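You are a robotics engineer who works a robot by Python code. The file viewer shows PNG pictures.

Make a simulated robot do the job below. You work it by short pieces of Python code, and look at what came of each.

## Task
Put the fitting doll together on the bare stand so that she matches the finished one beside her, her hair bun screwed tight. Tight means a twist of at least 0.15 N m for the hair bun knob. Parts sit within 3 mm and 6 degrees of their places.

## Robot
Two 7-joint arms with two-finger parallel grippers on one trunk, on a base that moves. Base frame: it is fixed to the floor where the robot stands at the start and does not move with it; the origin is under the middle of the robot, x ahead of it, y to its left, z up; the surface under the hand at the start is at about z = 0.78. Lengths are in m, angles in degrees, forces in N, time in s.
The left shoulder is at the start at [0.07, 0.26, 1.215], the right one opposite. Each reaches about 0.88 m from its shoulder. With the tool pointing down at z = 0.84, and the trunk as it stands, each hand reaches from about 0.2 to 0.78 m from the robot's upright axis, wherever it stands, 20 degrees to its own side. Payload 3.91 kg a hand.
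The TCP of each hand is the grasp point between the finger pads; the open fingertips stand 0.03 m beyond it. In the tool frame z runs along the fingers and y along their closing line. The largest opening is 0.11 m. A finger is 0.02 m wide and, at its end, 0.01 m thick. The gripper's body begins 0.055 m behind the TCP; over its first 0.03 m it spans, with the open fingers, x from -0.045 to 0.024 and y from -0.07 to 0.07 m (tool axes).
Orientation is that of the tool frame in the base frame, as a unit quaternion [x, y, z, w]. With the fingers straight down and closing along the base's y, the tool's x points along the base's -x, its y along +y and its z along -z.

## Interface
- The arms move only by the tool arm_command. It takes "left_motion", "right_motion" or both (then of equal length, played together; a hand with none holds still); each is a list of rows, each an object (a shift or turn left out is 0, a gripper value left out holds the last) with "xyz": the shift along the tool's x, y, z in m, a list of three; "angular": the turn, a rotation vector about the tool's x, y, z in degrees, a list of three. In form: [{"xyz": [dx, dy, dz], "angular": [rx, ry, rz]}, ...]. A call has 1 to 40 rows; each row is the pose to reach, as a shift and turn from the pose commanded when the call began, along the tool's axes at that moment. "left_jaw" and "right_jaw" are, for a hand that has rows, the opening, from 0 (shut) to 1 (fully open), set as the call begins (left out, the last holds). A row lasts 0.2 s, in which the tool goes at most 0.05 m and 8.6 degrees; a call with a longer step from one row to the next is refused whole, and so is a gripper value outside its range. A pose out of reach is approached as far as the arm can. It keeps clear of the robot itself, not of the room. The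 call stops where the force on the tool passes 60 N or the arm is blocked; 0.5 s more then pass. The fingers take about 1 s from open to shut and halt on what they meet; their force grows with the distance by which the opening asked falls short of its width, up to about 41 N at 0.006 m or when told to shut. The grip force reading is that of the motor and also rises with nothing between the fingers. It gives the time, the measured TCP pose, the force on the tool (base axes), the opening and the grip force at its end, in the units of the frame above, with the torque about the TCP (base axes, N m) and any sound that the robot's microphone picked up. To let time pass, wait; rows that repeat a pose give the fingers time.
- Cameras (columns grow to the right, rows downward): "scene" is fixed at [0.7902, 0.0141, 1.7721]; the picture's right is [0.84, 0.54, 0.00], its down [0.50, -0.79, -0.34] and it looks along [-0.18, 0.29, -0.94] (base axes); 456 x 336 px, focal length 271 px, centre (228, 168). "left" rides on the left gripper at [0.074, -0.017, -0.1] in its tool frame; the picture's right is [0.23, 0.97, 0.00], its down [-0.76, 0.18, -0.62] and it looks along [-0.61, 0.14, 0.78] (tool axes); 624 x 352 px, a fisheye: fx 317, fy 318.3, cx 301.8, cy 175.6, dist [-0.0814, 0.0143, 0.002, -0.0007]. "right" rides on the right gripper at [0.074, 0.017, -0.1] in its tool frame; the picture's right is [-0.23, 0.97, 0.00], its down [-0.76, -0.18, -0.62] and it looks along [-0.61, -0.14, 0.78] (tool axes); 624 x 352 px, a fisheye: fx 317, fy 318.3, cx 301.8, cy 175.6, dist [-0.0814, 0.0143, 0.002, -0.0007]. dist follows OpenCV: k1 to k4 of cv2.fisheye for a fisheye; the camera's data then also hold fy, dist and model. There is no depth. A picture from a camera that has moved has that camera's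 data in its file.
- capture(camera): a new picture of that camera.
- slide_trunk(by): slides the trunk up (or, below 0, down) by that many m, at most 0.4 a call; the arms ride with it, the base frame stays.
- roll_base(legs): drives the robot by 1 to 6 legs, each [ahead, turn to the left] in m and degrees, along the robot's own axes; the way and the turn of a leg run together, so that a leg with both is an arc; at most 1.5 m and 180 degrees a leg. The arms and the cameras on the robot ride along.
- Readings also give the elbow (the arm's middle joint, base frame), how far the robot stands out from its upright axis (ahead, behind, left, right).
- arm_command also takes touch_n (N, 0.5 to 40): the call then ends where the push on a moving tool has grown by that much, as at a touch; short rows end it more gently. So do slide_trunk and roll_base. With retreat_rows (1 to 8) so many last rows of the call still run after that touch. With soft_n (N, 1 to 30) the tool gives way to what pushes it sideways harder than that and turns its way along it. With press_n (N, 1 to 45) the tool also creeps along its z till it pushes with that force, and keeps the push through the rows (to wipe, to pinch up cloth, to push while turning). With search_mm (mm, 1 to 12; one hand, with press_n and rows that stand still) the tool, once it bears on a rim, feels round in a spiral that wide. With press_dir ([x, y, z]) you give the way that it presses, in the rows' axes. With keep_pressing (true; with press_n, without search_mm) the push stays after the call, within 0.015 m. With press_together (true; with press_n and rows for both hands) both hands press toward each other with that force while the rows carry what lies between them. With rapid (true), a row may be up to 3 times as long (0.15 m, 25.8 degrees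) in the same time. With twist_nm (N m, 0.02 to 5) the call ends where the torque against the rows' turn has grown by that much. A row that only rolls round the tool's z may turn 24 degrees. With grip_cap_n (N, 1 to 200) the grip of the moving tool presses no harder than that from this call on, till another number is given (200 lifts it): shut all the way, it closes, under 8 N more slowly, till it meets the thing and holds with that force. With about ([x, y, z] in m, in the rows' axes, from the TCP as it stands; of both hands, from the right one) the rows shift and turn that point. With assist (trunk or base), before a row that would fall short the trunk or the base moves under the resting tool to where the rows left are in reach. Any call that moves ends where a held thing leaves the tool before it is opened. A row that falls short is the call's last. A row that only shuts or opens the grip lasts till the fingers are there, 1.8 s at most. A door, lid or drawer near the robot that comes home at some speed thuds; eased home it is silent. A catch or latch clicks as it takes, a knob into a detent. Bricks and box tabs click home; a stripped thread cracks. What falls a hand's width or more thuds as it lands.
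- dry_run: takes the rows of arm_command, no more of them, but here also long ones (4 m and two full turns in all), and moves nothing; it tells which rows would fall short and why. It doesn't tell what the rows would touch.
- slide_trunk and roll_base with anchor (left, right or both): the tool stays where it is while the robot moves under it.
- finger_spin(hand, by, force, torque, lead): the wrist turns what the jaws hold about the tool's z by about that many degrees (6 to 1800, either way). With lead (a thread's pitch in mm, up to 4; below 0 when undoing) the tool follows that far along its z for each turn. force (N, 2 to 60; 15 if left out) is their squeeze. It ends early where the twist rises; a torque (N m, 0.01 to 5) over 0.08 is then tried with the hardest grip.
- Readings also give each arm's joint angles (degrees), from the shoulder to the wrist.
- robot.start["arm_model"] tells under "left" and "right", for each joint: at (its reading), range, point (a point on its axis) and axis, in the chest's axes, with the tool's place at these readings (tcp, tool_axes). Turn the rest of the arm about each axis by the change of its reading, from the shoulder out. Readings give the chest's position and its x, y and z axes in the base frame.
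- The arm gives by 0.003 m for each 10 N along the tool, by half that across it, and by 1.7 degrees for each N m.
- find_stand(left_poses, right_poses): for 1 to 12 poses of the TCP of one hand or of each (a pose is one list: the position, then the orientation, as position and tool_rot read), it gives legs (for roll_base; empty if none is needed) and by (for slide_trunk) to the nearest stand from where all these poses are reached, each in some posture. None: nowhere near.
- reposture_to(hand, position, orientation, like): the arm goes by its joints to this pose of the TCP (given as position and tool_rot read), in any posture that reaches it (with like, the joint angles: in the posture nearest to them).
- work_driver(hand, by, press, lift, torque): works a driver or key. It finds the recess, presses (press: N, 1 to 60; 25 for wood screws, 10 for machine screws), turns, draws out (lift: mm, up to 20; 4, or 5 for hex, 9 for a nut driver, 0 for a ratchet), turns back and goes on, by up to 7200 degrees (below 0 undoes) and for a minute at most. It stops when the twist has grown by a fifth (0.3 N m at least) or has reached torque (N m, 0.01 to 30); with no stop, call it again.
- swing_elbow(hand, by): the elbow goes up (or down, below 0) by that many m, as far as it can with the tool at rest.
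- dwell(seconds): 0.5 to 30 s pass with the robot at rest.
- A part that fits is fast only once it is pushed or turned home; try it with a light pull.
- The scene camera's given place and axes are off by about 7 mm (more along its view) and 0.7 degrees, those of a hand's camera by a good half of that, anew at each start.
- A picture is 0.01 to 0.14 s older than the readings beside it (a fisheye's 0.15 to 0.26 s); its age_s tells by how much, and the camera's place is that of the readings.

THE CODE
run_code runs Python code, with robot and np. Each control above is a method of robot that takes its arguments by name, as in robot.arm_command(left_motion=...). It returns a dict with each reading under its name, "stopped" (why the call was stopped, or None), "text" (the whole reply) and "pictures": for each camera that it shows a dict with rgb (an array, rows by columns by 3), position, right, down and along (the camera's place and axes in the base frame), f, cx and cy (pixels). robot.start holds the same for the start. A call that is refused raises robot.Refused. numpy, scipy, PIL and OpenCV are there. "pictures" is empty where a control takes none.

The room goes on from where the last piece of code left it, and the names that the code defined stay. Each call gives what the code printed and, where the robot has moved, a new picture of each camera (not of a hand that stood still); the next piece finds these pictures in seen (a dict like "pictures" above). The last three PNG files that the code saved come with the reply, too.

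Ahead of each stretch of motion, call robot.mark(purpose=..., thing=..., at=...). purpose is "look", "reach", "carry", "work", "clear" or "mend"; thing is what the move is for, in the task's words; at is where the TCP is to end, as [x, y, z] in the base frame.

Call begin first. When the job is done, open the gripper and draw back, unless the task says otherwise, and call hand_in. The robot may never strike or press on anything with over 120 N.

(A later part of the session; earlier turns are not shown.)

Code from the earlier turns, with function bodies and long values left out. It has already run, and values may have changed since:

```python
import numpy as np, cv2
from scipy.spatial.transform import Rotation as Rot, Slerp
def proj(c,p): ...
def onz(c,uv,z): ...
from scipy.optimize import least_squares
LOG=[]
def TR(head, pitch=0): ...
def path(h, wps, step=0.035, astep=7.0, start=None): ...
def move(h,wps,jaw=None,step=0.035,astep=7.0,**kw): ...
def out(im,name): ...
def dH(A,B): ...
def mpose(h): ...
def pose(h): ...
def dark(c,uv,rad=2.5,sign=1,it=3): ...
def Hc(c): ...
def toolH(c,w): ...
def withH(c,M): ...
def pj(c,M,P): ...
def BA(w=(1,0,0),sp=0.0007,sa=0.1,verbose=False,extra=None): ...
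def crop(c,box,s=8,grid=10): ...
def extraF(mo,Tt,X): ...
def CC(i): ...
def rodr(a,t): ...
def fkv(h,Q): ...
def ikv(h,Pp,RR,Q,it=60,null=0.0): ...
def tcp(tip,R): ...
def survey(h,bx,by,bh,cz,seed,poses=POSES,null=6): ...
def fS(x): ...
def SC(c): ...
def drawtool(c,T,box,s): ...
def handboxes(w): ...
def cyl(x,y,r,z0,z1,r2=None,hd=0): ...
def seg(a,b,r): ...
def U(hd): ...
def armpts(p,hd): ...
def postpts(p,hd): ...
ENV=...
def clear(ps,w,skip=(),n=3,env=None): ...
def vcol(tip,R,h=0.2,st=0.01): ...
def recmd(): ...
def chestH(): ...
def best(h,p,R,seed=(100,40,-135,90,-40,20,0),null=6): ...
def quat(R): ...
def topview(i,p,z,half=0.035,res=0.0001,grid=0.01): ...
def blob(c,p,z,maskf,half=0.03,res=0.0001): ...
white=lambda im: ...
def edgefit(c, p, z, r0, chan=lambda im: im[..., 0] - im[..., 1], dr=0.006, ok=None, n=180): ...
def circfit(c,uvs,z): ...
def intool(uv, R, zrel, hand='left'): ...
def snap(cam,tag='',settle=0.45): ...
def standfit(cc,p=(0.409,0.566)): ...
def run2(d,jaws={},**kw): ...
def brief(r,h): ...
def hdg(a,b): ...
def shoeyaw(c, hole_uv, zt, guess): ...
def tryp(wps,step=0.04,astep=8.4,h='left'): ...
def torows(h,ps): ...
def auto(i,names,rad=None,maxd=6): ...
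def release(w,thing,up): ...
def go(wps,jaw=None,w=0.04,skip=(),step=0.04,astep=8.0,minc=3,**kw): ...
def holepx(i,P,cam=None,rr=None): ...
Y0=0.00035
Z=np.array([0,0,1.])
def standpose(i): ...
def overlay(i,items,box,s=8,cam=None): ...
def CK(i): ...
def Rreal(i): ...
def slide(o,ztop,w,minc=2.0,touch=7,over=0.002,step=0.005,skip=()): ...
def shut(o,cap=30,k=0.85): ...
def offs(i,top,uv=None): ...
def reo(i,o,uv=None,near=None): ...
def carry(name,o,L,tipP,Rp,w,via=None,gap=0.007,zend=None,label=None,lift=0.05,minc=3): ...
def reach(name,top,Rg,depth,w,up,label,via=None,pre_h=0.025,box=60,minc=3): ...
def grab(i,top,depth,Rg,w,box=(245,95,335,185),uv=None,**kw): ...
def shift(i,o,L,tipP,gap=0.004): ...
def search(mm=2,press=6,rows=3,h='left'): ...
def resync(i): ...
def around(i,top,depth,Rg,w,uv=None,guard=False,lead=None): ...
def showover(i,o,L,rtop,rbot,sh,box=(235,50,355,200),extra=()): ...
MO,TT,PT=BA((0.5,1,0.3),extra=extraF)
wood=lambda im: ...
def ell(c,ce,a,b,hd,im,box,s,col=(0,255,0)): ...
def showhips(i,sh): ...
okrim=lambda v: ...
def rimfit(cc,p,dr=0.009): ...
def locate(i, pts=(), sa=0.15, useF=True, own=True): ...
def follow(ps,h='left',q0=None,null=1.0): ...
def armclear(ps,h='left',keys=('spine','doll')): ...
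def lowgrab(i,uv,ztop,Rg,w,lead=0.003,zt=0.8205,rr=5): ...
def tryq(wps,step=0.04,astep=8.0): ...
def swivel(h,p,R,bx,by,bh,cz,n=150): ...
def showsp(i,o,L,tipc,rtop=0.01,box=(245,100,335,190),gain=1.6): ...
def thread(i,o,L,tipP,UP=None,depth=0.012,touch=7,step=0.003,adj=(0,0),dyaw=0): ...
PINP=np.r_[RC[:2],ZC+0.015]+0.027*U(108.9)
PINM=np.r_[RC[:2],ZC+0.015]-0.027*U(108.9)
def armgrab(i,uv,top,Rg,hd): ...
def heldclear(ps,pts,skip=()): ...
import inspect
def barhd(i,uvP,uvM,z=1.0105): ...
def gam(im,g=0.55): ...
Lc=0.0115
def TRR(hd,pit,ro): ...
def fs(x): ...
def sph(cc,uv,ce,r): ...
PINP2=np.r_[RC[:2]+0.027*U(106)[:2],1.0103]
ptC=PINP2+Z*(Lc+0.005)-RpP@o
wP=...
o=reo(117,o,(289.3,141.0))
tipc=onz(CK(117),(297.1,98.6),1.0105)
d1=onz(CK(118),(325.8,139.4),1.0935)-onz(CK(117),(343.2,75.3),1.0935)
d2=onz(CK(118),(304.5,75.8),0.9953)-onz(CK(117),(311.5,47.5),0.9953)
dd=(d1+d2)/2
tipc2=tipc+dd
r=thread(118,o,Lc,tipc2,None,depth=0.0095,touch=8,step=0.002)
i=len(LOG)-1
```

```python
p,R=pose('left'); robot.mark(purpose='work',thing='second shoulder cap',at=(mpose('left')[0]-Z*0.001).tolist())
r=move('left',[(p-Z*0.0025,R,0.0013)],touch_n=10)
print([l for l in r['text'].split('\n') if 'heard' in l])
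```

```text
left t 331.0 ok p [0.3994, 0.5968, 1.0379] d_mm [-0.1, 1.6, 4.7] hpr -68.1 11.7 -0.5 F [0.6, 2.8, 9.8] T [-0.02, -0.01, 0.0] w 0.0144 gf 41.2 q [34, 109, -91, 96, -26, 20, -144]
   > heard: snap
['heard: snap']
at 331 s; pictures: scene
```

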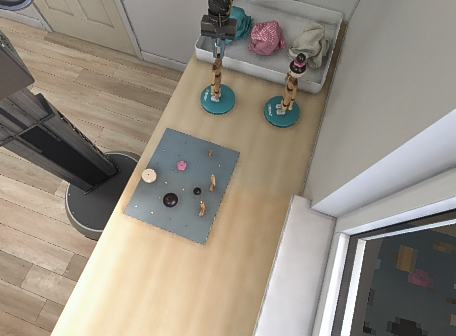

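```python
a=onz(CK(119),(324.7,32.3),1.0148-0.003); b=onz(CK(119),(289.3,141),1.0148-0.003); d=b-a; hd0=np.degrees(np.arctan2(d[1],d[0])); print(a,b,hd0,np.linalg.norm(d))
p,R=pose('left'); sp=np.r_[(a+b)[:2]/2,0]; D=Rot.from_euler('z',(108.9-hd0)*1.2,degrees=True).as_matrix()
q=sp+D@(p-sp)+Z*0.0042; print((q-p)*1000)
r=move('left',[(p+Z*0.0035,R),(q,D@R),(q,D@R)])
c=snap('left','squared'); i=len(LOG)-1
out(gam(crop(LOG[i],(255,10,365,175),6),0.7),'a.png')
```

```text
[0.41723131 0.53986737 1.0118    ] [0.40106632 0.5914986  1.0118    ] 107.38458330360002 0.054102594560618805
[-0.93305999 -0.32171845  4.2       ]
left t 331.8 ok p [0.3974, 0.5956, 1.0382] d_mm [-1.1, 0.7, 0.8] hpr -66.6 11.8 -0.5 F [-0.9, 0.4, 1.7] T [0.07, -0.05, 0.0] w 0.0144 gf 41.3 q [34, 109, -92, 97, -26, 19, -142]
pic 120 left squared t 331.8
at 332 s; pictures: scene, a.png
```

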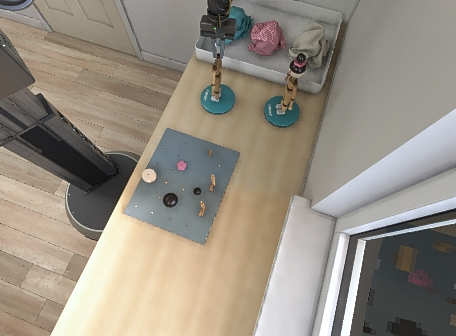

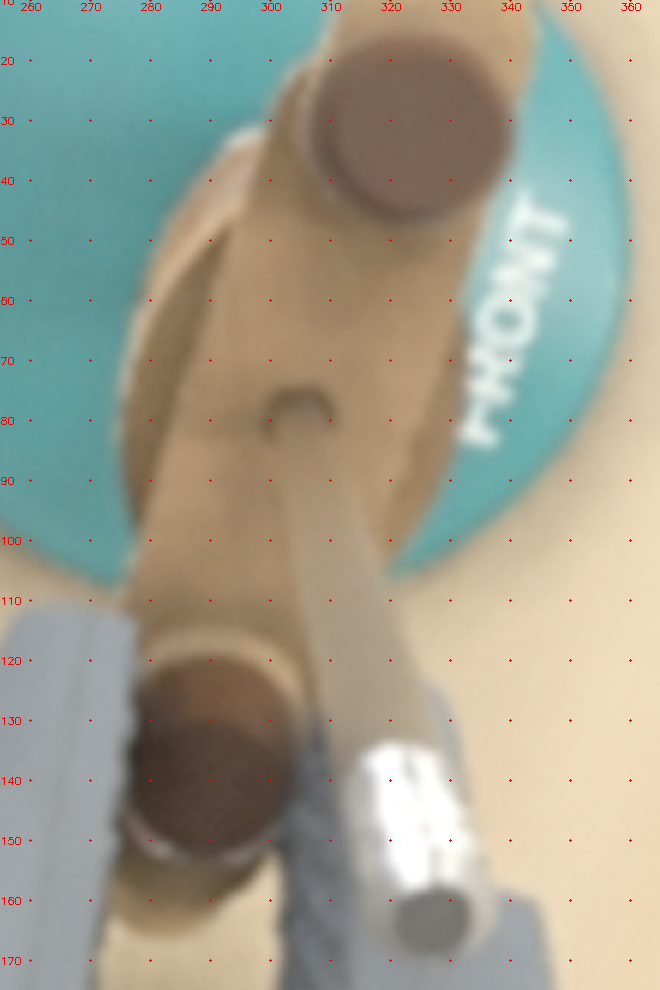

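```python
a=onz(CK(120),(324.0,31.3),1.014); b=onz(CK(120),(289.3,141),1.014); d=b-a; print(np.degrees(np.arctan2(d[1],d[0])))
ENV['capOnP']=cyl(PINP[0],PINP[1],0.0075,1.003,1.015)
topN=PT['neck'].copy(); RgN=TR(-45,24); depthN=0.011
p0,R0=pose('left'); u0=U(-66); preN=tcp(topN+Z*0.022,RgN)
wN=[(p0+Z*0.008-u0*0.002,R0,0.01),(p0+Z*0.022-u0*0.004+[-0.006,0,0],R0,0.02),(np.array([0.345,0.592,1.062]),TR(-62,14)),(np.array([0.32,0.52,1.045]),TR(-56,17)),(np.array([0.375,0.43,0.99]),TR(-50,21)),(np.array([0.47,0.37,0.915]),TR(-46,24)),(preN+[-0.008,0.006,0.022],RgN),(preN+Z*0.007,RgN),(preN+Z*0.001,RgN),(preN,RgN),(preN,RgN)]
ps,ok=tryp(wN,0.045,8.3); print(clear(ps[1:],0.026,n=5)); print(preN, armclear(ps))
SP=np.array([0.4094,0.5657,1.0975])
for hd in (-71,-60,-50,-40,-30):
    Rp=TR(hd,24); pg=tcp(np.r_[SP[:2],1.0173-depthN]+0.003*U(hd),Rp)
    print(hd,clear([(pg,Rp)],0.024,skip=('spine',),n=3))
```

```text
109.417811818945
19 every row is in reach
[('capOnP', 'finger', 13.6), ('neck', 'finger', 17.6), ('chestOn', 'finger', 19.5), ('spine', 'finger', 20.1), ('armOnP', 'finger', 22.4)]
[0.51545748 0.34151225 0.85669841] ({'spine': 57, 'doll': 226}, [39.0, 73.0, -98.0, 94.0, -9.0, -11.0, -107.0])
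-71 [('chestOn', 'finger', 5.9), ('capOnM', 'finger', 10.6), ('capOnP', 'finger', 10.9)]
-60 [('chestOn', 'finger', 5.9), ('capOnM', 'finger', 7.3), ('capOnP', 'finger', 8.0)]
-50 [('capOnM', 'finger', 4.6), ('capOnP', 'finger', 5.6), ('chestOn', 'finger', 5.8)]
-40 [('capOnM', 'finger', 2.5), ('capOnP', 'finger', 3.4), ('chestOn', 'finger', 5.8)]
-30 [('capOnM', 'finger', 0.0), ('capOnP', 'finger', 0.9), ('chestOn', 'finger', 4.0)]
at 332 s; pictures: scene
```

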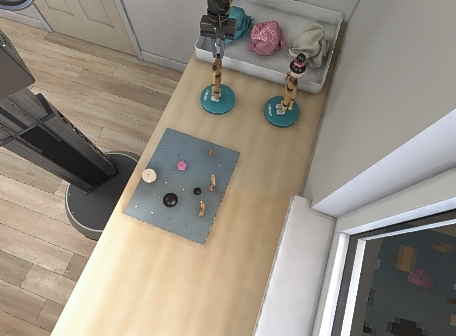

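```python
for hd in (-45,-30,-15,0):
    RgN=TR(hd,24); preN=tcp(topN+Z*0.022,RgN)
    wN=[(p0+Z*0.008-u0*0.002,R0,0.01),(p0+Z*0.022-u0*0.004+[-0.006,0,0],R0,0.02),(np.array([0.345,0.592,1.062]),TR(-62,14)),(np.array([0.32,0.52,1.045]),TR(-54,17)),(np.array([0.375,0.43,0.99]),TR((-54+hd)/2,21)),(np.array([0.47,0.365,0.915]),TR(hd-2,24)),(preN+[-0.008,0.004,0.022],RgN),(preN+Z*0.007,RgN),(preN+Z*0.001,RgN),(preN,RgN),(preN-Z*0.033,RgN)]
    ps=path('left',wN,0.045,8.3); print(hd,armclear(ps))
```

```text
-45 ({'spine': 56, 'doll': 226}, [36.0, 68.0, -99.0, 88.0, -5.0, -9.0, -108.0])
-30 ({'spine': 63, 'doll': 229}, [37.0, 68.0, -101.0, 91.0, -3.0, -19.0, -94.0])
-15 ({'spine': 73, 'doll': 229}, [38.0, 67.0, -103.0, 94.0, -3.0, -29.0, -79.0])
0 ({'spine': 85, 'doll': 229}, [40.0, 65.0, -104.0, 96.0, -7.0, -38.0, -62.0])
at 332 s; pictures: none, as the robot has not moved
```

```python
hd=-35; RgN=TR(hd,24); preN=tcp(topN+Z*0.022,RgN)
wN=[(p0+Z*0.008-u0*0.002,R0,0.01),(p0+Z*0.022-u0*0.004+[-0.006,0,0],R0,0.02),(np.array([0.345,0.592,1.062]),TR(-62,14)),(np.array([0.32,0.52,1.045]),TR(-54,17)),(np.array([0.375,0.43,0.99]),TR((-54+hd)/2,21)),(np.array([0.47,0.365,0.915]),TR(hd-2,24)),(preN+[-0.008,0.004,0.022],RgN),(preN+Z*0.007,RgN),(preN+Z*0.001,RgN),(preN,RgN),(preN,RgN)]
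print(tryq(wN,0.045,8.3))
p0,R0=release(0.026,'second shoulder cap',0.022)
robot.mark(purpose='reach',thing='neck',at=tcp(topN-Z*depthN,RgN).tolist())
r=go(wN,jaw=0.026/0.11,w=0.026,step=0.045,astep=8.3)
c=snap('left','pre neck'); i=len(LOG)-1; uv=proj(CK(i),topN)[0]; print(uv.round(1))
out(crop(c,(uv[0]-45,uv[1]-45,uv[0]+45,uv[1]+45),9),'a.png')
```

```text
OK 19
left t 333.0 ok p [0.3975, 0.5957, 1.0379] d_mm [-1.0, 0.8, 0.5] hpr -66.6 12.1 -0.6 F [0.5, 0.6, 0.8] T [0.01, 0.01, -0.01] w 0.0265 gf 0.1 q [35, 109, -92, 97, -25, 20, -142]
19 every row is in reach
[('capOnP', 'finger', 13.6), ('neck', 'finger', 17.6), ('chestOn', 'finger', 19.5)]
left t 337.0 ok p [0.5138, 0.3394, 0.8554] d_mm [-0.3, -0.5, -1.3] hpr -35.5 24.0 -0.0 F [0.3, -0.2, 0.2] T [-0.02, 0.0, -0.02] w 0.0265 gf 0.2 q [48, 71, -113, 96, -3, -17, -96]
pic 121 left pre neck t 337.0
[287.7 127.8]
at 337 s; pictures: scene, left, a.png
```

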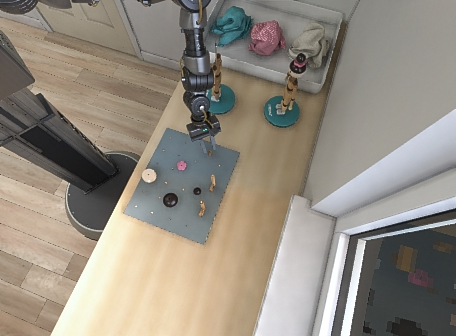

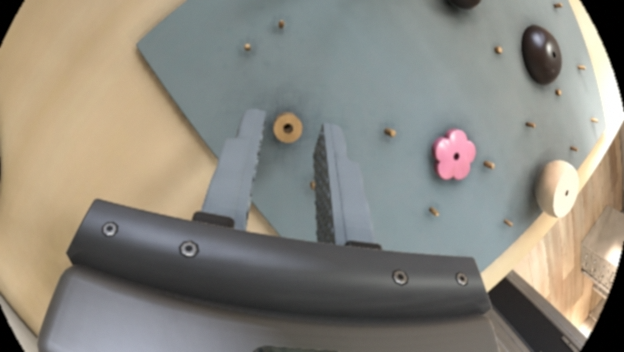

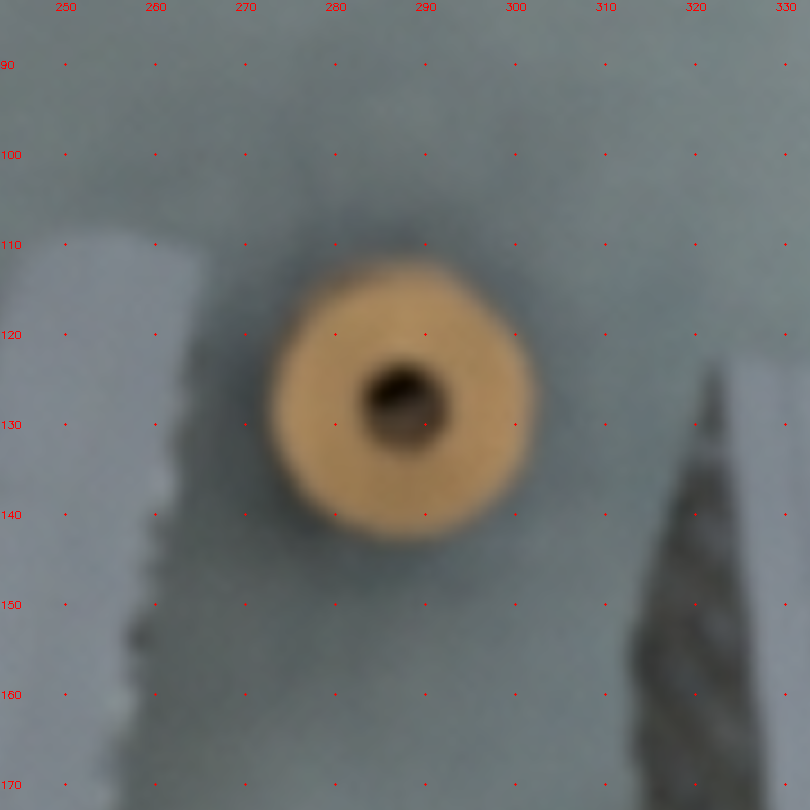

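```python
topN2=topN+Z*0.001
tN=around(121,topN2,0.011,RgN,0.0265,uv=(287.8,128.1)); i=len(LOG)-1
uv=dark(LOG[i],proj(CK(i),tN)[0],5.5); print(proj(CK(i),tN)[0],uv)
o=offs(i,tN,uv)
assert abs(o[1])<0.002
i=shut(o,cap=30)
out(gam(crop(LOG[i],(250,95,335,180),10),0.8),'a.png')
```

```text
top seen [287.8 128.1] [0.5241 0.3329 0.8083]
left t 338.4 ok p [0.5177, 0.3391, 0.8246] d_mm [1.0, 0.6, -0.1] hpr -35.5 24.0 -0.0 F [-0.3, 0.4, -0.2] T [-0.01, -0.02, 0.0] w 0.0265 gf 0.0 q [45, 67, -113, 90, 0, -15, -96]
pic 122 left around t 338.4
[290.68892652 142.75776788] (np.float64(293.03023032629557), np.float64(140.2356429942418))
px [293.  140.2] in tool mm [ 3.   1.1 19.3]
left t 339.7 ok p [0.516, 0.3395, 0.824] d_mm [-0.3, 1.5, -0.7] hpr -35.5 23.9 0.0 F [0.0, 0.0, -0.4] T [0.04, 0.01, 0.02] w 0.014 gf 24.6 q [45, 67, -113, 90, 0, -15, -96]
pic 123 left gripped t 339.7
at 340 s; pictures: scene, left, a.png
```

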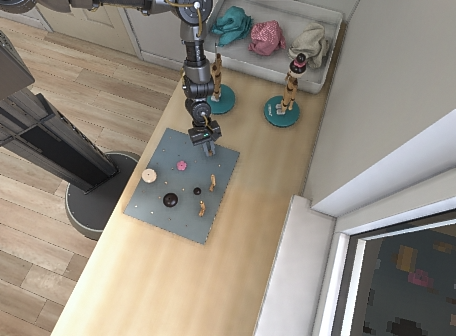

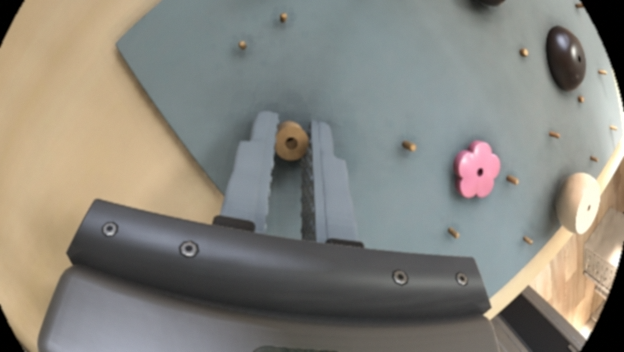

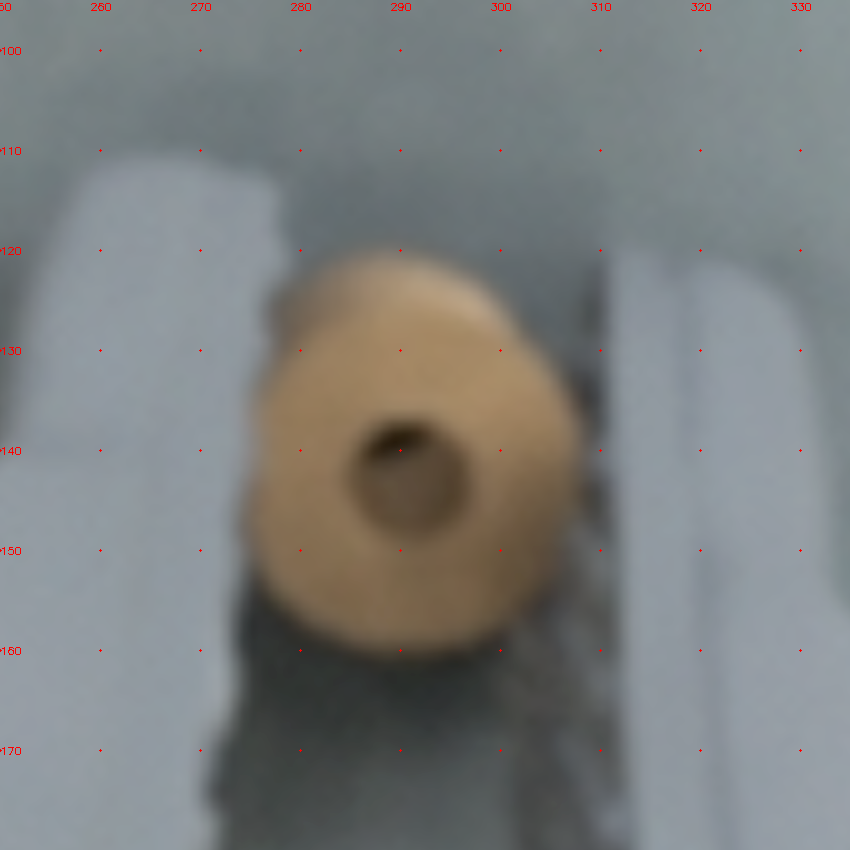

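```python
o=reo(123,o,(291.0,142.9)); UP=Rreal(123).T@Z; Ln=0.022
ENV.pop('neck',None)
for hd in (-62,-55,-50):
    Rp=TR(hd,24); u=U(hd); pt=SP+Z*(Ln+0.007)-Rp@o; pv=pt+u*0.024
    p0,R0=pose('left')
    wQ=[(p0+Z*0.014,R0,0.007),(p0+Z*0.05,R0,0.036),(np.array([0.495,0.40,1.0]),TR(-42,24)),(np.array([0.455,0.48,1.125]),TR(hd+4,24)),(pv+u*0.022+Z*0.006,Rp),(pv+u*0.005+Z*0.002,Rp),(pv,Rp),(pv,Rp)]
    print(hd,pt.round(3),tryq(wQ+[(pt,Rp),(pt-Z*0.108,Rp)],0.045), clear(path('left',wQ,0.045,8),0.015))
```

```text
px [291.  142.9] in tool mm [ 1.8  0.4 18.7]
-62 [0.405 0.574 1.143] OK 20 [('spine', 'finger', 21.0), ('pegs', 'finger', 28.0), ('armOnM', 'wrist2', 47.7)]
-55 [0.404 0.574 1.143] OK 20 [('spine', 'finger', 21.0), ('pegs', 'finger', 28.0), ('armOnM', 'wrist2', 47.7)]
-50 [0.404 0.573 1.143] OK 20 [('spine', 'finger', 21.1), ('pegs', 'finger', 28.0), ('armOnM', 'wrist2', 47.7)]
at 340 s; pictures: scene
```

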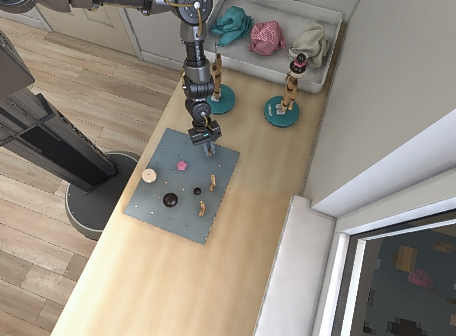

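```python
hd=-60; Rp=TR(hd,24); u=U(hd); pt=SP+Z*(Ln+0.007)-Rp@o; pv=pt+u*0.024
wQ=[(p0+Z*0.014,R0,0.007),(p0+Z*0.05,R0,0.036),(np.array([0.50,0.385,1.0]),TR(-42,24)),(np.array([0.46,0.47,1.125]),TR(hd+4,24)),(pv+u*0.022+Z*0.006,Rp),(pv+u*0.005+Z*0.002,Rp),(pv,Rp),(pv,Rp)]
print(armclear(path('left',wQ,0.045,8)))
robot.mark(purpose='carry',thing='neck',at=np.r_[pt[:2],1.0175-(Rp@o)[2]].tolist())
r=go(wQ,w=0.015,step=0.045)
c=snap('left','neck before spine',settle=0.6); i=len(LOG)-1
print(proj(CK(i),SP)[0].round(1))
out(gam(crop(LOG[i],(245,105,335,225),7),0.8),'a.png')
```

```text
({'spine': 67, 'doll': 231}, [55.0, 120.0, -86.0, 104.0, -43.0, 28.0, -137.0])
15 every row is in reach
[('spine', 'finger', 21.0), ('pegs', 'finger', 30.8), ('armOnM', 'wrist2', 49.8)]
left t 343.0 ok p [0.416, 0.554, 1.1427] d_mm [-1.2, 0.9, -0.2] hpr -60.2 24.0 -0.3 F [-0.5, -0.6, 0.8] T [-0.02, 0.02, -0.02] w 0.014 gf 24.9 q [64, 119, -89, 103, -51, 26, -140]
pic 124 left neck before spine t 343.0
[280. 176.]
at 343 s; pictures: scene, left, a.png
```

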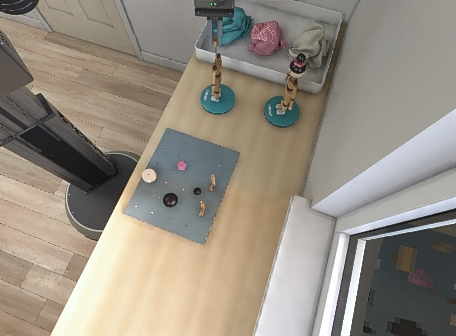

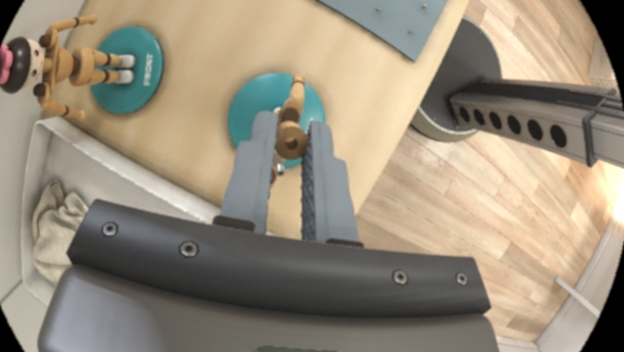

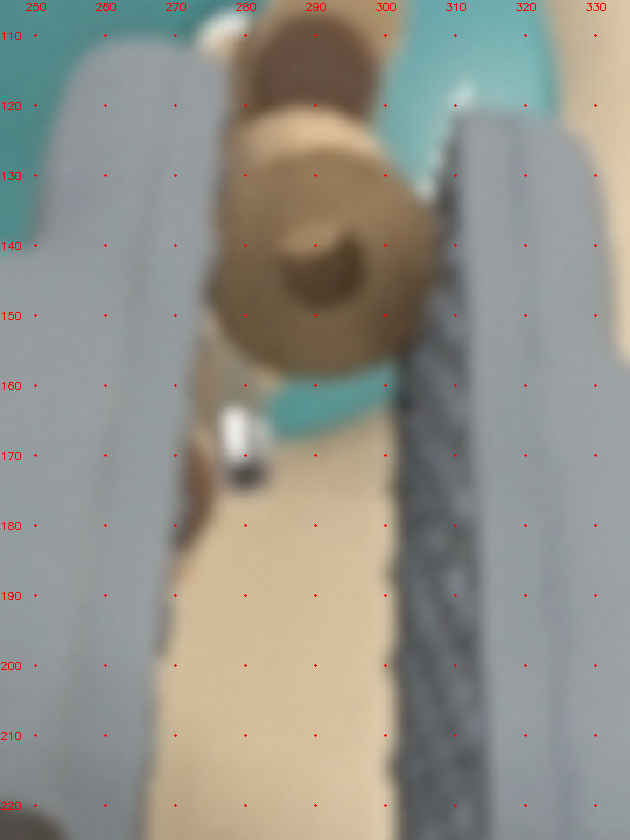

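```python
o=reo(124,o,(290.8,143.0))
print(dH(LOG[124]['cmd'],locate(124)))
tipc=onz(CK(124),(280.0,172.7),1.096); print(tipc)
i=shift(124,o,Ln,tipc,gap=0.004)
print(dH(LOG[i]['cmd'],locate(i)))
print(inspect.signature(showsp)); showsp(i,o,Ln,tipc)
```

```text
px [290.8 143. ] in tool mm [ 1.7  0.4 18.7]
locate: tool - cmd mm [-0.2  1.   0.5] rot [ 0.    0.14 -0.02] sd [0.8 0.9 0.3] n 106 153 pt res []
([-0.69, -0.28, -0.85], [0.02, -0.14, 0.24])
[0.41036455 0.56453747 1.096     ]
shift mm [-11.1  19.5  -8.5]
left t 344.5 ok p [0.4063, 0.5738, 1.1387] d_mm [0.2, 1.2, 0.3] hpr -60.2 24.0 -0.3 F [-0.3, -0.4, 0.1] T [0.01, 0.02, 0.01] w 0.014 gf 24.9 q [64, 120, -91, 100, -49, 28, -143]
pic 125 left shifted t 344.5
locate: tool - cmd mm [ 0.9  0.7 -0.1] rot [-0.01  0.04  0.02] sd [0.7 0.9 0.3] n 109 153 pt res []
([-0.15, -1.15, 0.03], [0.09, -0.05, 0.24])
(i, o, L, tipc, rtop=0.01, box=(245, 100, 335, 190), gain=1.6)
at 345 s; pictures: scene, left, a.png
```

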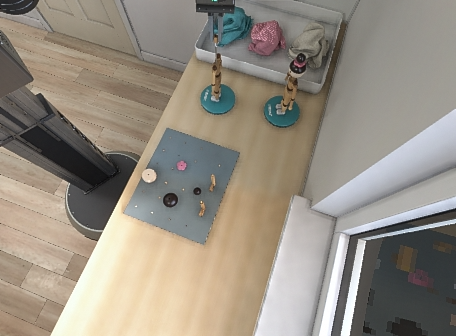

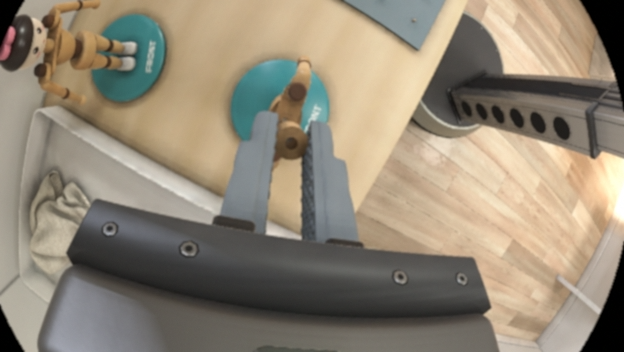

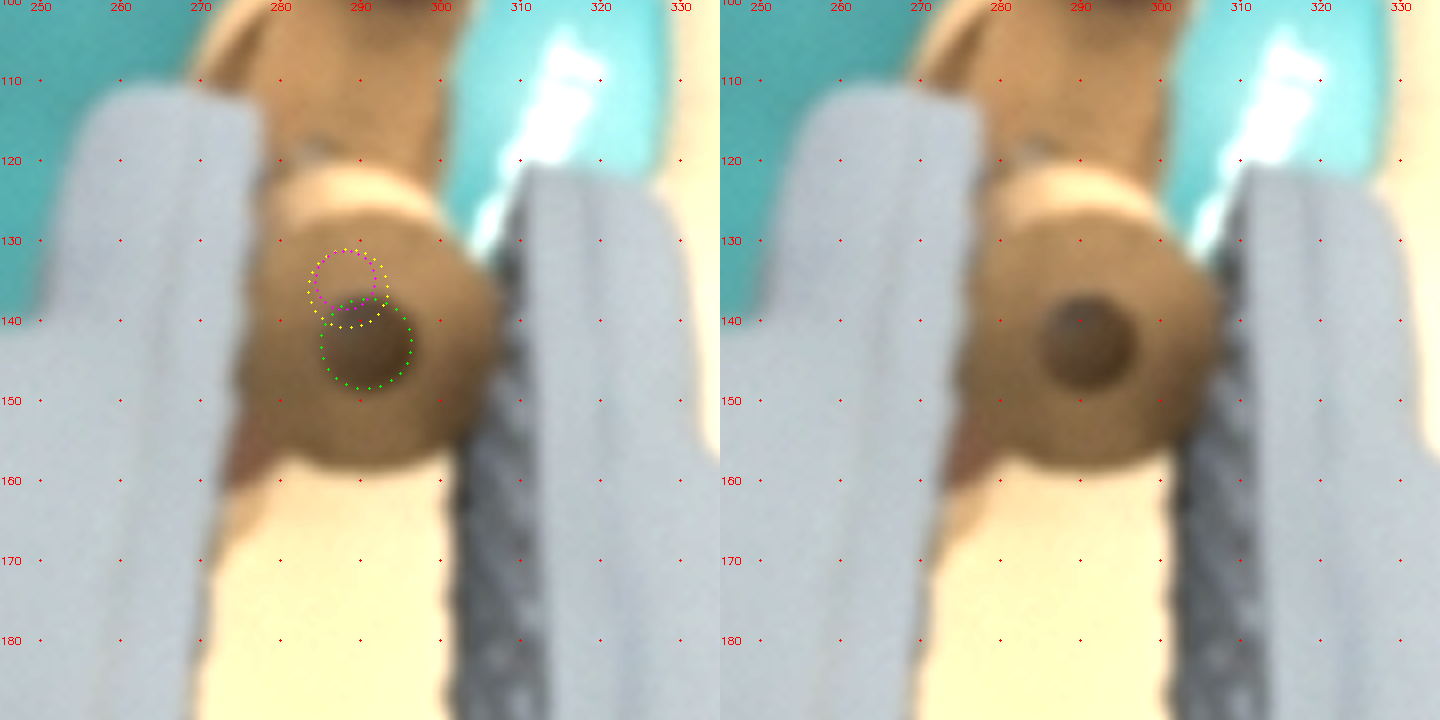

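```python
out(np.hstack([gam(crop(LOG[124],(272,98,312,138),12),0.8),gam(crop(LOG[125],(277,71,317,111),12),0.8)]),'a.png')
print(proj(CK(124),np.r_[PINM[:2],1.0148])[0],proj(CK(125),np.r_[PINM[:2],1.0148])[0])
```

```text
[290.70030518 118.86000663] [296.76031719  91.90953271]
at 345 s; pictures: a.png
```

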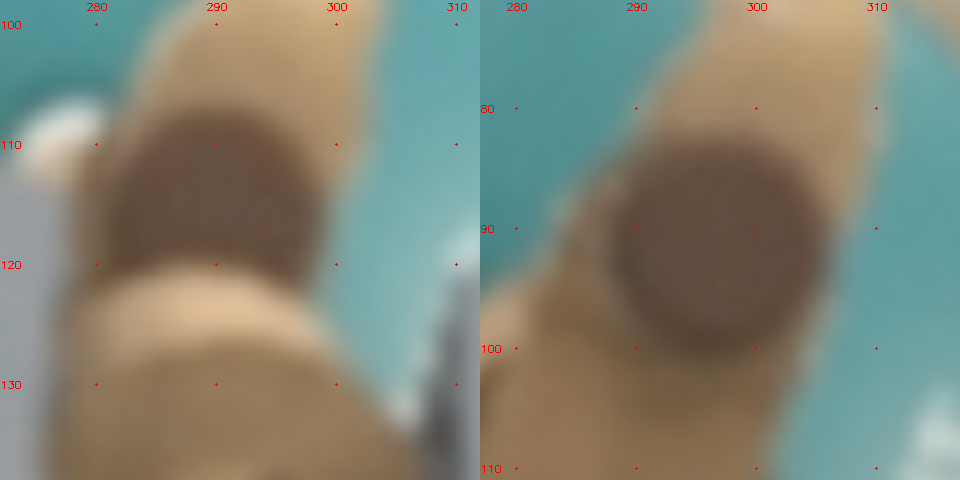

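```python
def darkc(c,uv,r):  # centre of a dark disc by edge fit
    im=c['rgb'].astype(float)[:,:,:2].mean(2); from scipy.ndimage import map_coordinates as mc
    P=[]
    for a in np.radians(np.arange(0,360,10)):
        t=np.arange(r*0.6,r*1.4,0.1); v=mc(im,[uv[1]+t*np.sin(a),uv[0]+t*np.cos(a)],order=3); g=np.gradient(v); k=g.argmax(); P.append((uv[0]+t[k]*np.cos(a),uv[1]+t[k]*np.sin(a),a))
    return np.array(P)
for k,uv in ((124,(289.9,116)),(125,(296.6,91.7))):
    P=darkc(LOG[k],uv,9); P=P[(np.sin(P[:,2])<0.25)]
    s=least_squares(lambda x:np.hypot(P[:,0]-x[0],P[:,1]-x[1])-x[2],[uv[0],uv[1],9],loss='soft_l1',f_scale=0.3); print(k,s.x.round(2),onz(CK(k),s.x[:2],1.010))
print(onz(CK(124),(289.9,116),1.010),onz(CK(125),(296.6,91.7),1.010))
print(onz(CK(125),(284,121.5),0.9953), onz(CK(125),(284.3,122.5),0.9953))
```

```text
124 [288.4  117.58  11.  ] [0.41940182 0.54100153 1.01      ]
125 [296.92  90.98   9.07] [0.41788058 0.53953834 1.01      ]
[0.41933265 0.53921568 1.01      ] [0.41768514 0.54014691 1.01      ]
[0.40799961 0.56574269 0.9953    ] [0.40723817 0.56622372 0.9953    ]
at 345 s; pictures: none, as the robot has not moved
```

```python
tipc2=np.array([0.4088,0.5652,1.096])
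r=thread(125,o,Ln,tipc2,UP,depth=0.02,touch=7,step=0.003)
c=snap('left','neck threaded'); i=len(LOG)-1
out(gam(crop(LOG[i],(250,95,335,180),10),0.8),'a.png')
```

```text
tilt fix deg 0.22
foot to tip mm [-1.5  0.7 -4. ]
left t 346.9 ok p [0.4046, 0.5734, 1.115] d_mm [0.0, 0.1, 0.6] hpr -60.3 23.9 0.3 F [-0.5, 0.3, 0.3] T [-0.03, -0.01, 0.07] w 0.014 gf 24.6 q [65, 118, -96, 99, -46, 27, -144]
foot below tip mm 19.4
pic 126 left neck threaded t 346.9
at 347 s; pictures: scene, left, a.png
```

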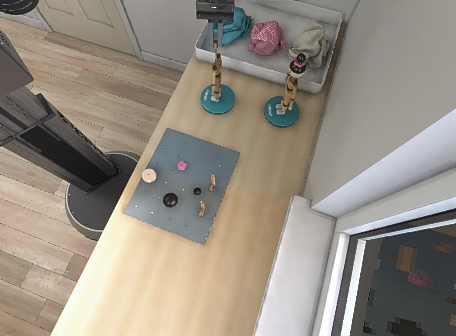

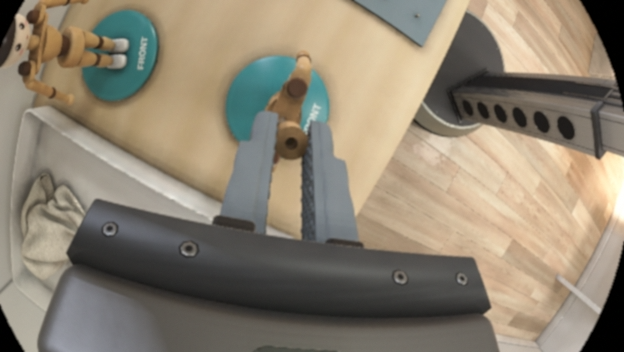

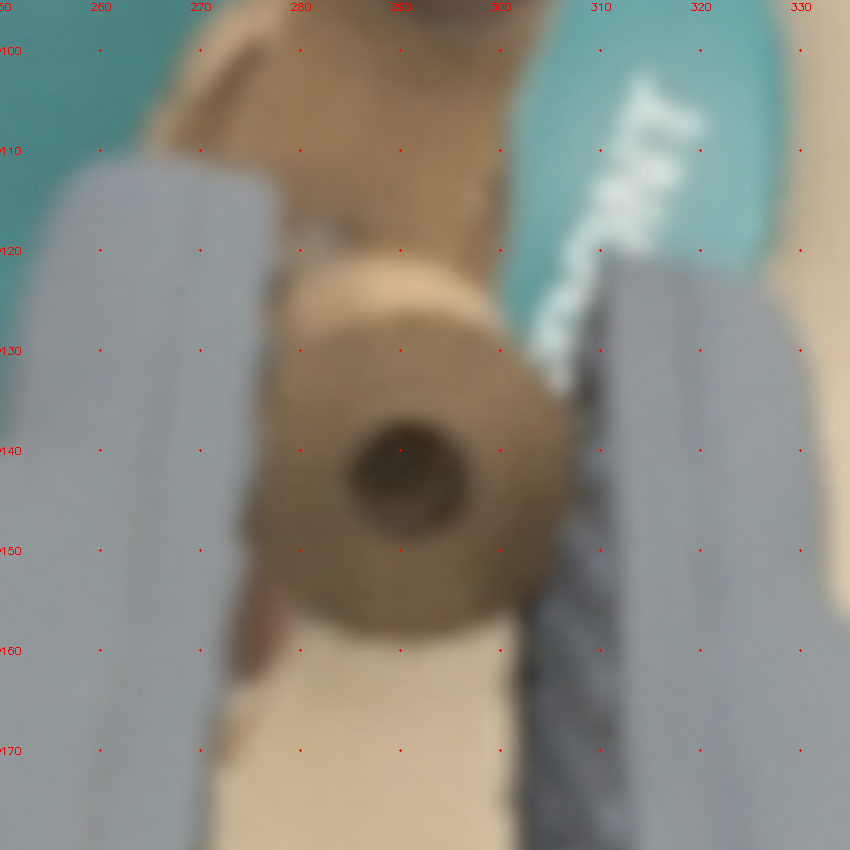

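```python
r=slide(o,1.0173,0.015,minc=2.0,touch=6,over=0.002,step=0.005,skip=('spine',))
c=snap('left','neck down'); i=len(LOG)-1
print('top z',(mpose('left')[0]+Rreal(i)@o)[2], r['stopped'])
out(gam(crop(LOG[i],(240,50,350,200),6),0.8),'a.png')
```

```text
goes to 1.0317 short of seat mm -2.0
left t 351.2 STOP p [0.406, 0.5741, 1.0324] d_mm [1.4, 0.8, -0.0] hpr -60.3 23.9 0.3 F [-1.0, 0.1, 0.6] T [0.0, 0.02, 0.01] w 0.014 gf 24.9 q [72, 111, -116, 93, -33, 25, -145]
   > stopped in row 17 (left hand): the force on the tool changed by as much as was asked; the commanded pose now lies on the row's line, as far along as the tool got
pic 127 left neck down t 351.2
top z 1.0159864557629201 stopped in row 17 (left hand): the force on the tool changed by as much as was asked; the commanded pose now lies on the row's line, as far along as the tool got
at 351 s; pictures: scene, left, a.png
```

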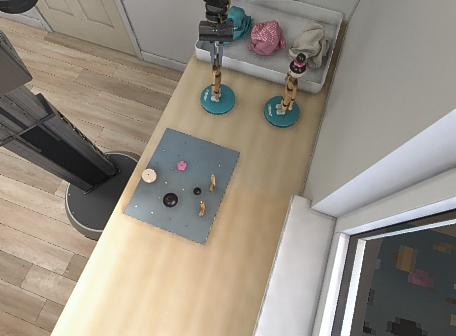

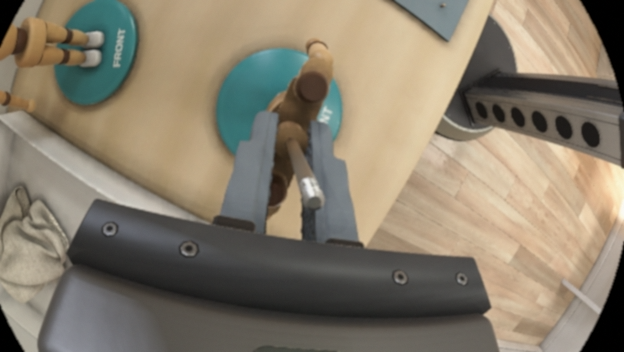

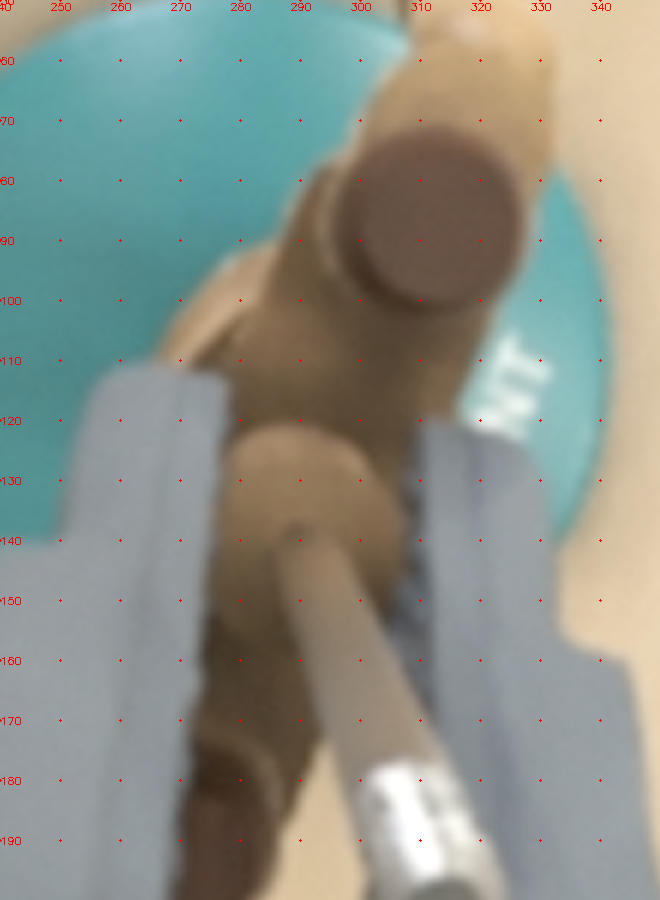

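```python
ENV['neckOn']=cyl(SP[0],SP[1],0.0075,0.9953,1.0173)
topH=np.array([0.3867,0.1280,0.8225]); hdH=-50; RgH=TR(hdH,24)
ENV['head']=cyl(topH[0],topH[1],0.0265,0.79,0.823)
cen=topH-Z*0.0118; pgH=cen-RgH@np.array([0,Y0,0.022]); preH=pgH+Z*0.04
p0,R0=pose('left'); u0=U(-60)
wH=[(p0+Z*0.012,R0,0.012),(p0+Z*0.065+u0*0.004,R0,0.03),(p0+Z*0.085+u0*0.05,R0),(np.array([0.445,0.43,1.10]),TR(-56,24)),(np.array([0.41,0.27,0.98]),TR(-52,24)),(preH+[0.002,0.02,0.035],RgH),(preH+[0,0.003,0.012],RgH),(preH+Z*0.003,RgH),(preH,RgH),(preH,RgH)]
ps,ok=tryp(wH,0.045,8.3); print(clear(ps[1:],0.07,n=5)); print(preH, armclear(ps))
print(clear([(p0,R0)],0.07,n=4),clear([(p0,R0)],0.03,n=4)); print(clear([(pgH,RgH)],0.068,n=4))
```

```text
21 every row is in reach
[('head', 'finger', 17.5), ('spine', 'body', 31.9), ('neckOn', 'finger', 34.4), ('capOnP', 'finger', 37.9), ('capOnM', 'finger', 39.9)]
[0.38121632 0.1350797  0.870798  ] ({'spine': 91, 'doll': 238}, [43.0, 54.0, -113.0, 118.0, -0.0, -50.0, -104.0])
[('spine', 'body', 6.6), ('chestOn', 'finger', 22.1), ('capOnP', 'finger', 25.0), ('armOnM', 'finger', 25.2)] [('chestOn', 'finger', 4.9), ('spine', 'body', 6.6), ('neckOn', 'finger', 7.0), ('capOnM', 'finger', 9.0)]
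[('head', 'finger', 7.2), ('pegs', 'finger', 20.6), ('hair', 'finger', 56.9), ('flower', 'finger', 63.4)]
at 351 s; pictures: scene
```

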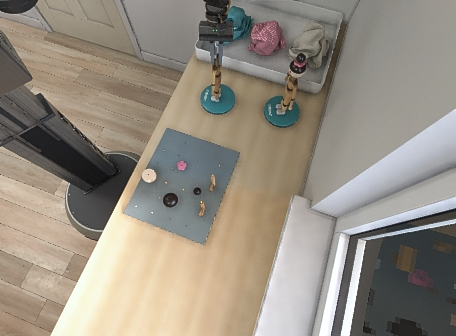

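```python
p0,R0=release(0.028,'neck',0.065)
robot.mark(purpose='reach',thing='head',at=pgH.tolist())
r=go(wH,jaw=0.068/0.11,w=0.068,step=0.045,astep=8.3)
c=snap('left','pre head'); i=len(LOG)-1; uv=proj(CK(i),topH)[0]; print(uv.round(1))
out(crop(c,(uv[0]-80,uv[1]-70,uv[0]+80,uv[1]+70),6),'a.png')
```

```text
left t 351.7 ok p [0.4062, 0.5744, 1.0321] d_mm [1.6, 1.1, -0.3] hpr -60.3 23.9 0.3 F [0.0, -0.3, 0.3] T [0.0, 0.01, -0.01] w 0.0283 gf 0.1 q [72, 111, -116, 93, -33, 25, -145]
21 every row is in reach
[('head', 'finger', 17.1), ('spine', 'finger', 31.3), ('neckOn', 'finger', 33.6)]
left t 356.1 ok p [0.3797, 0.1383, 0.8703] d_mm [-1.5, 3.2, -0.5] hpr -50.3 23.8 -0.1 F [0.3, 0.7, -0.2] T [-0.01, 0.01, -0.03] w 0.0681 gf 0.1 q [47, 52, -120, 118, 3, -50, -103]
pic 128 left pre head t 356.1
[287.6 133.7]
at 356 s; pictures: scene, left, a.png
```

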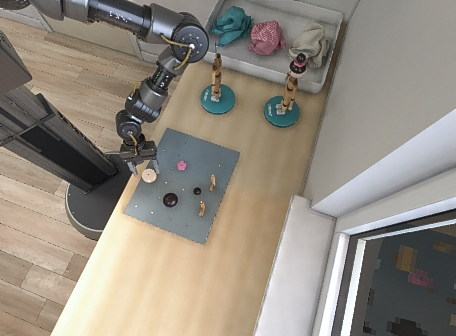

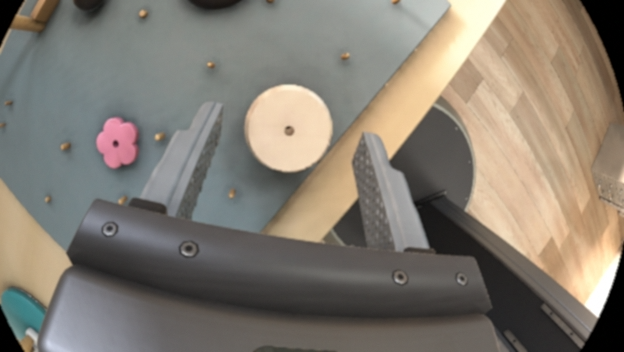

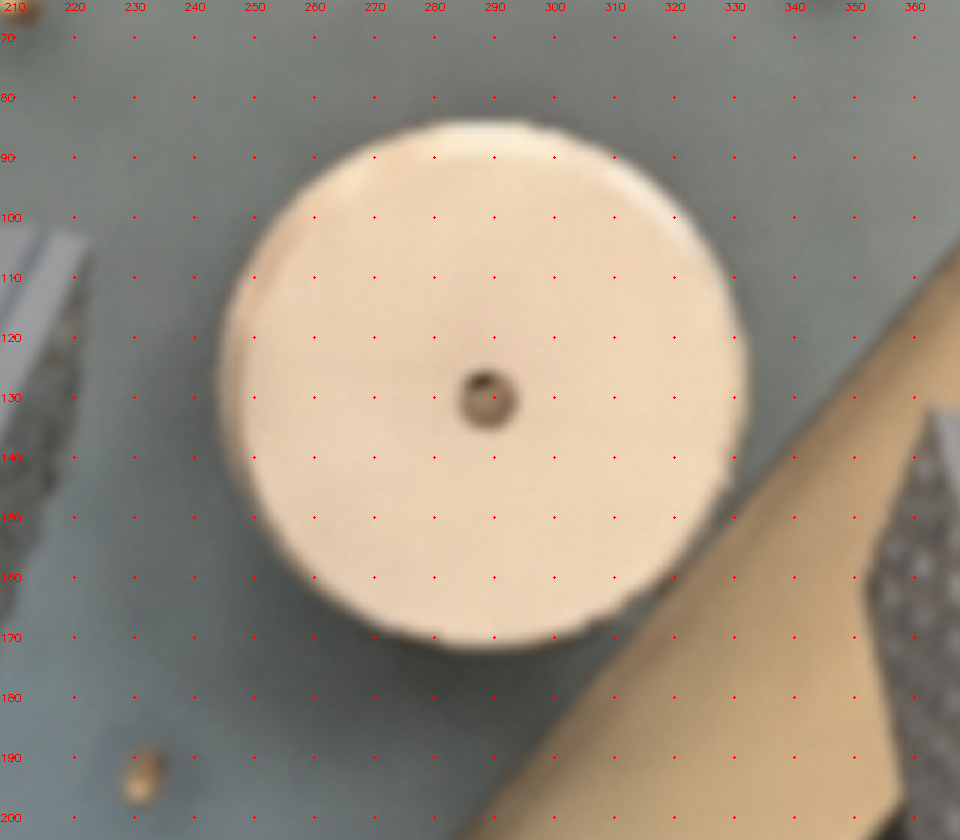

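```python
tH=onz(CK(128),(289,130.5),0.8223); print(tH)
pgH=tH-Z*0.0118-RgH@np.array([0,Y0,0.0215]); p0,_=pose('left')
r=move('left',[(np.r_[pgH[:2],p0[2]-0.02],RgH,0.012),(pgH+Z*0.005,RgH,0.012),(pgH+Z*0.001,RgH),(pgH,RgH),(pgH,RgH)])
c=snap('left','around head'); i=len(LOG)-1
uv=dark(LOG[i],proj(CK(i),tH)[0],6); print(proj(CK(i),tH)[0],uv)
o=offs(i,tH,uv); print('centre in tool',((o+Rreal(i).T@(-Z*0.0118))*1000).round(1))
out(crop(c,(200,70,380,220),5),'a.png')
```

```text
[0.38759432 0.12625617 0.8223    ]
left t 357.8 ok p [0.3801, 0.1343, 0.8293] d_mm [-2.1, 1.1, -0.8] hpr -50.3 23.8 -0.1 F [-0.3, 0.4, -0.3] T [0.03, -0.02, 0.0] w 0.0681 gf 0.0 q [44, 48, -121, 110, 7, -46, -104]
pic 129 left around head t 357.8
[291.68215678 147.16690063] (np.float64(288.9978029489308), np.float64(151.5776291377795))
px [289.  151.6] in tool mm [ 2.9 -0.4  9.9]
centre in tool [-1.9 -0.4 20.6]
at 358 s; pictures: scene, left, a.png
```

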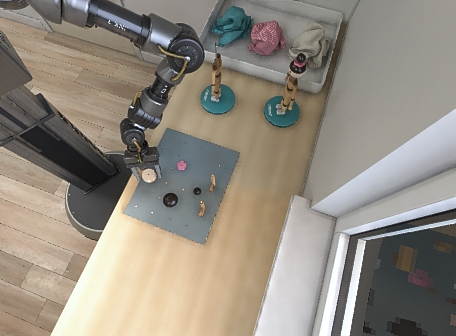

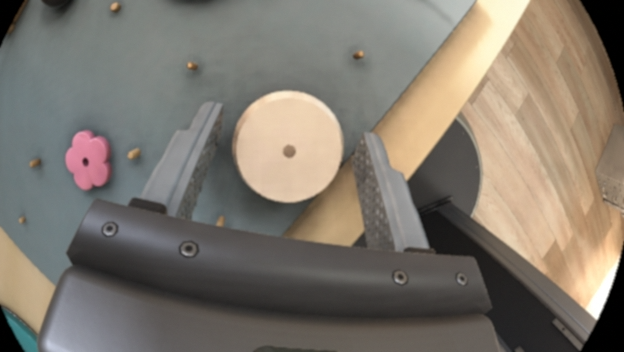

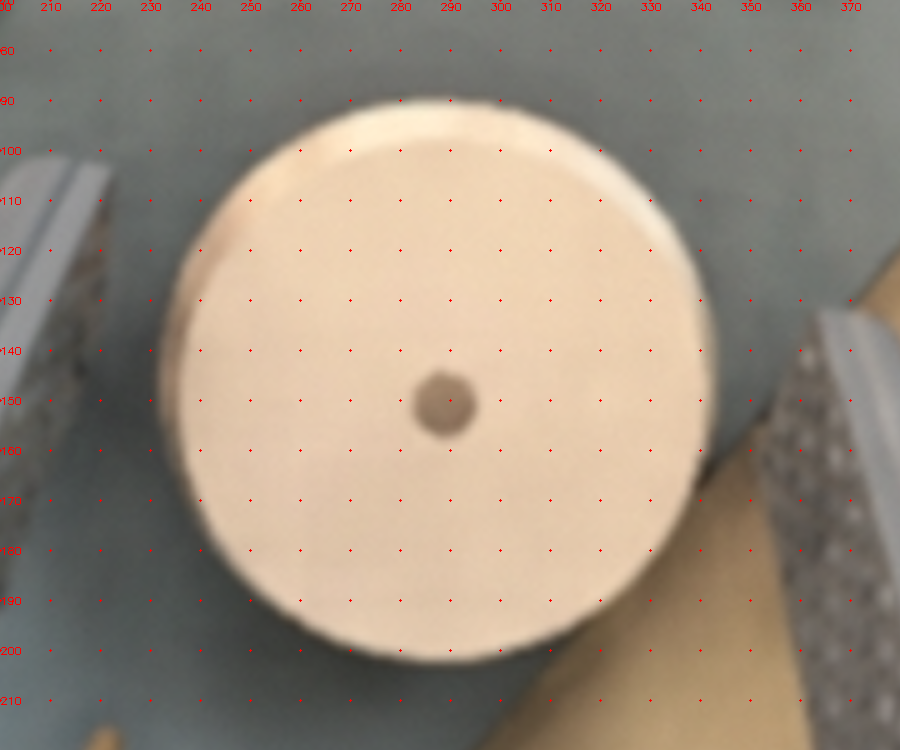

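```python
o=offs(129,tH,(288.9,150.9))
i=shut(o,cap=32)
out(crop(LOG[i],(200,70,380,220),5),'a.png')
```

```text
px [288.9 150.9] in tool mm [ 3.2 -0.5 10. ]
left t 359.0 ok p [0.3812, 0.1345, 0.8292] d_mm [-1.6, 0.8, -0.9] hpr -50.1 23.6 -0.2 F [-0.1, 0.3, 0.3] T [0.0, -0.02, 0.01] w 0.0501 gf 32.2 q [44, 49, -121, 110, 6, -46, -104]
pic 130 left gripped t 359.0
at 359 s; pictures: scene, left, a.png
```

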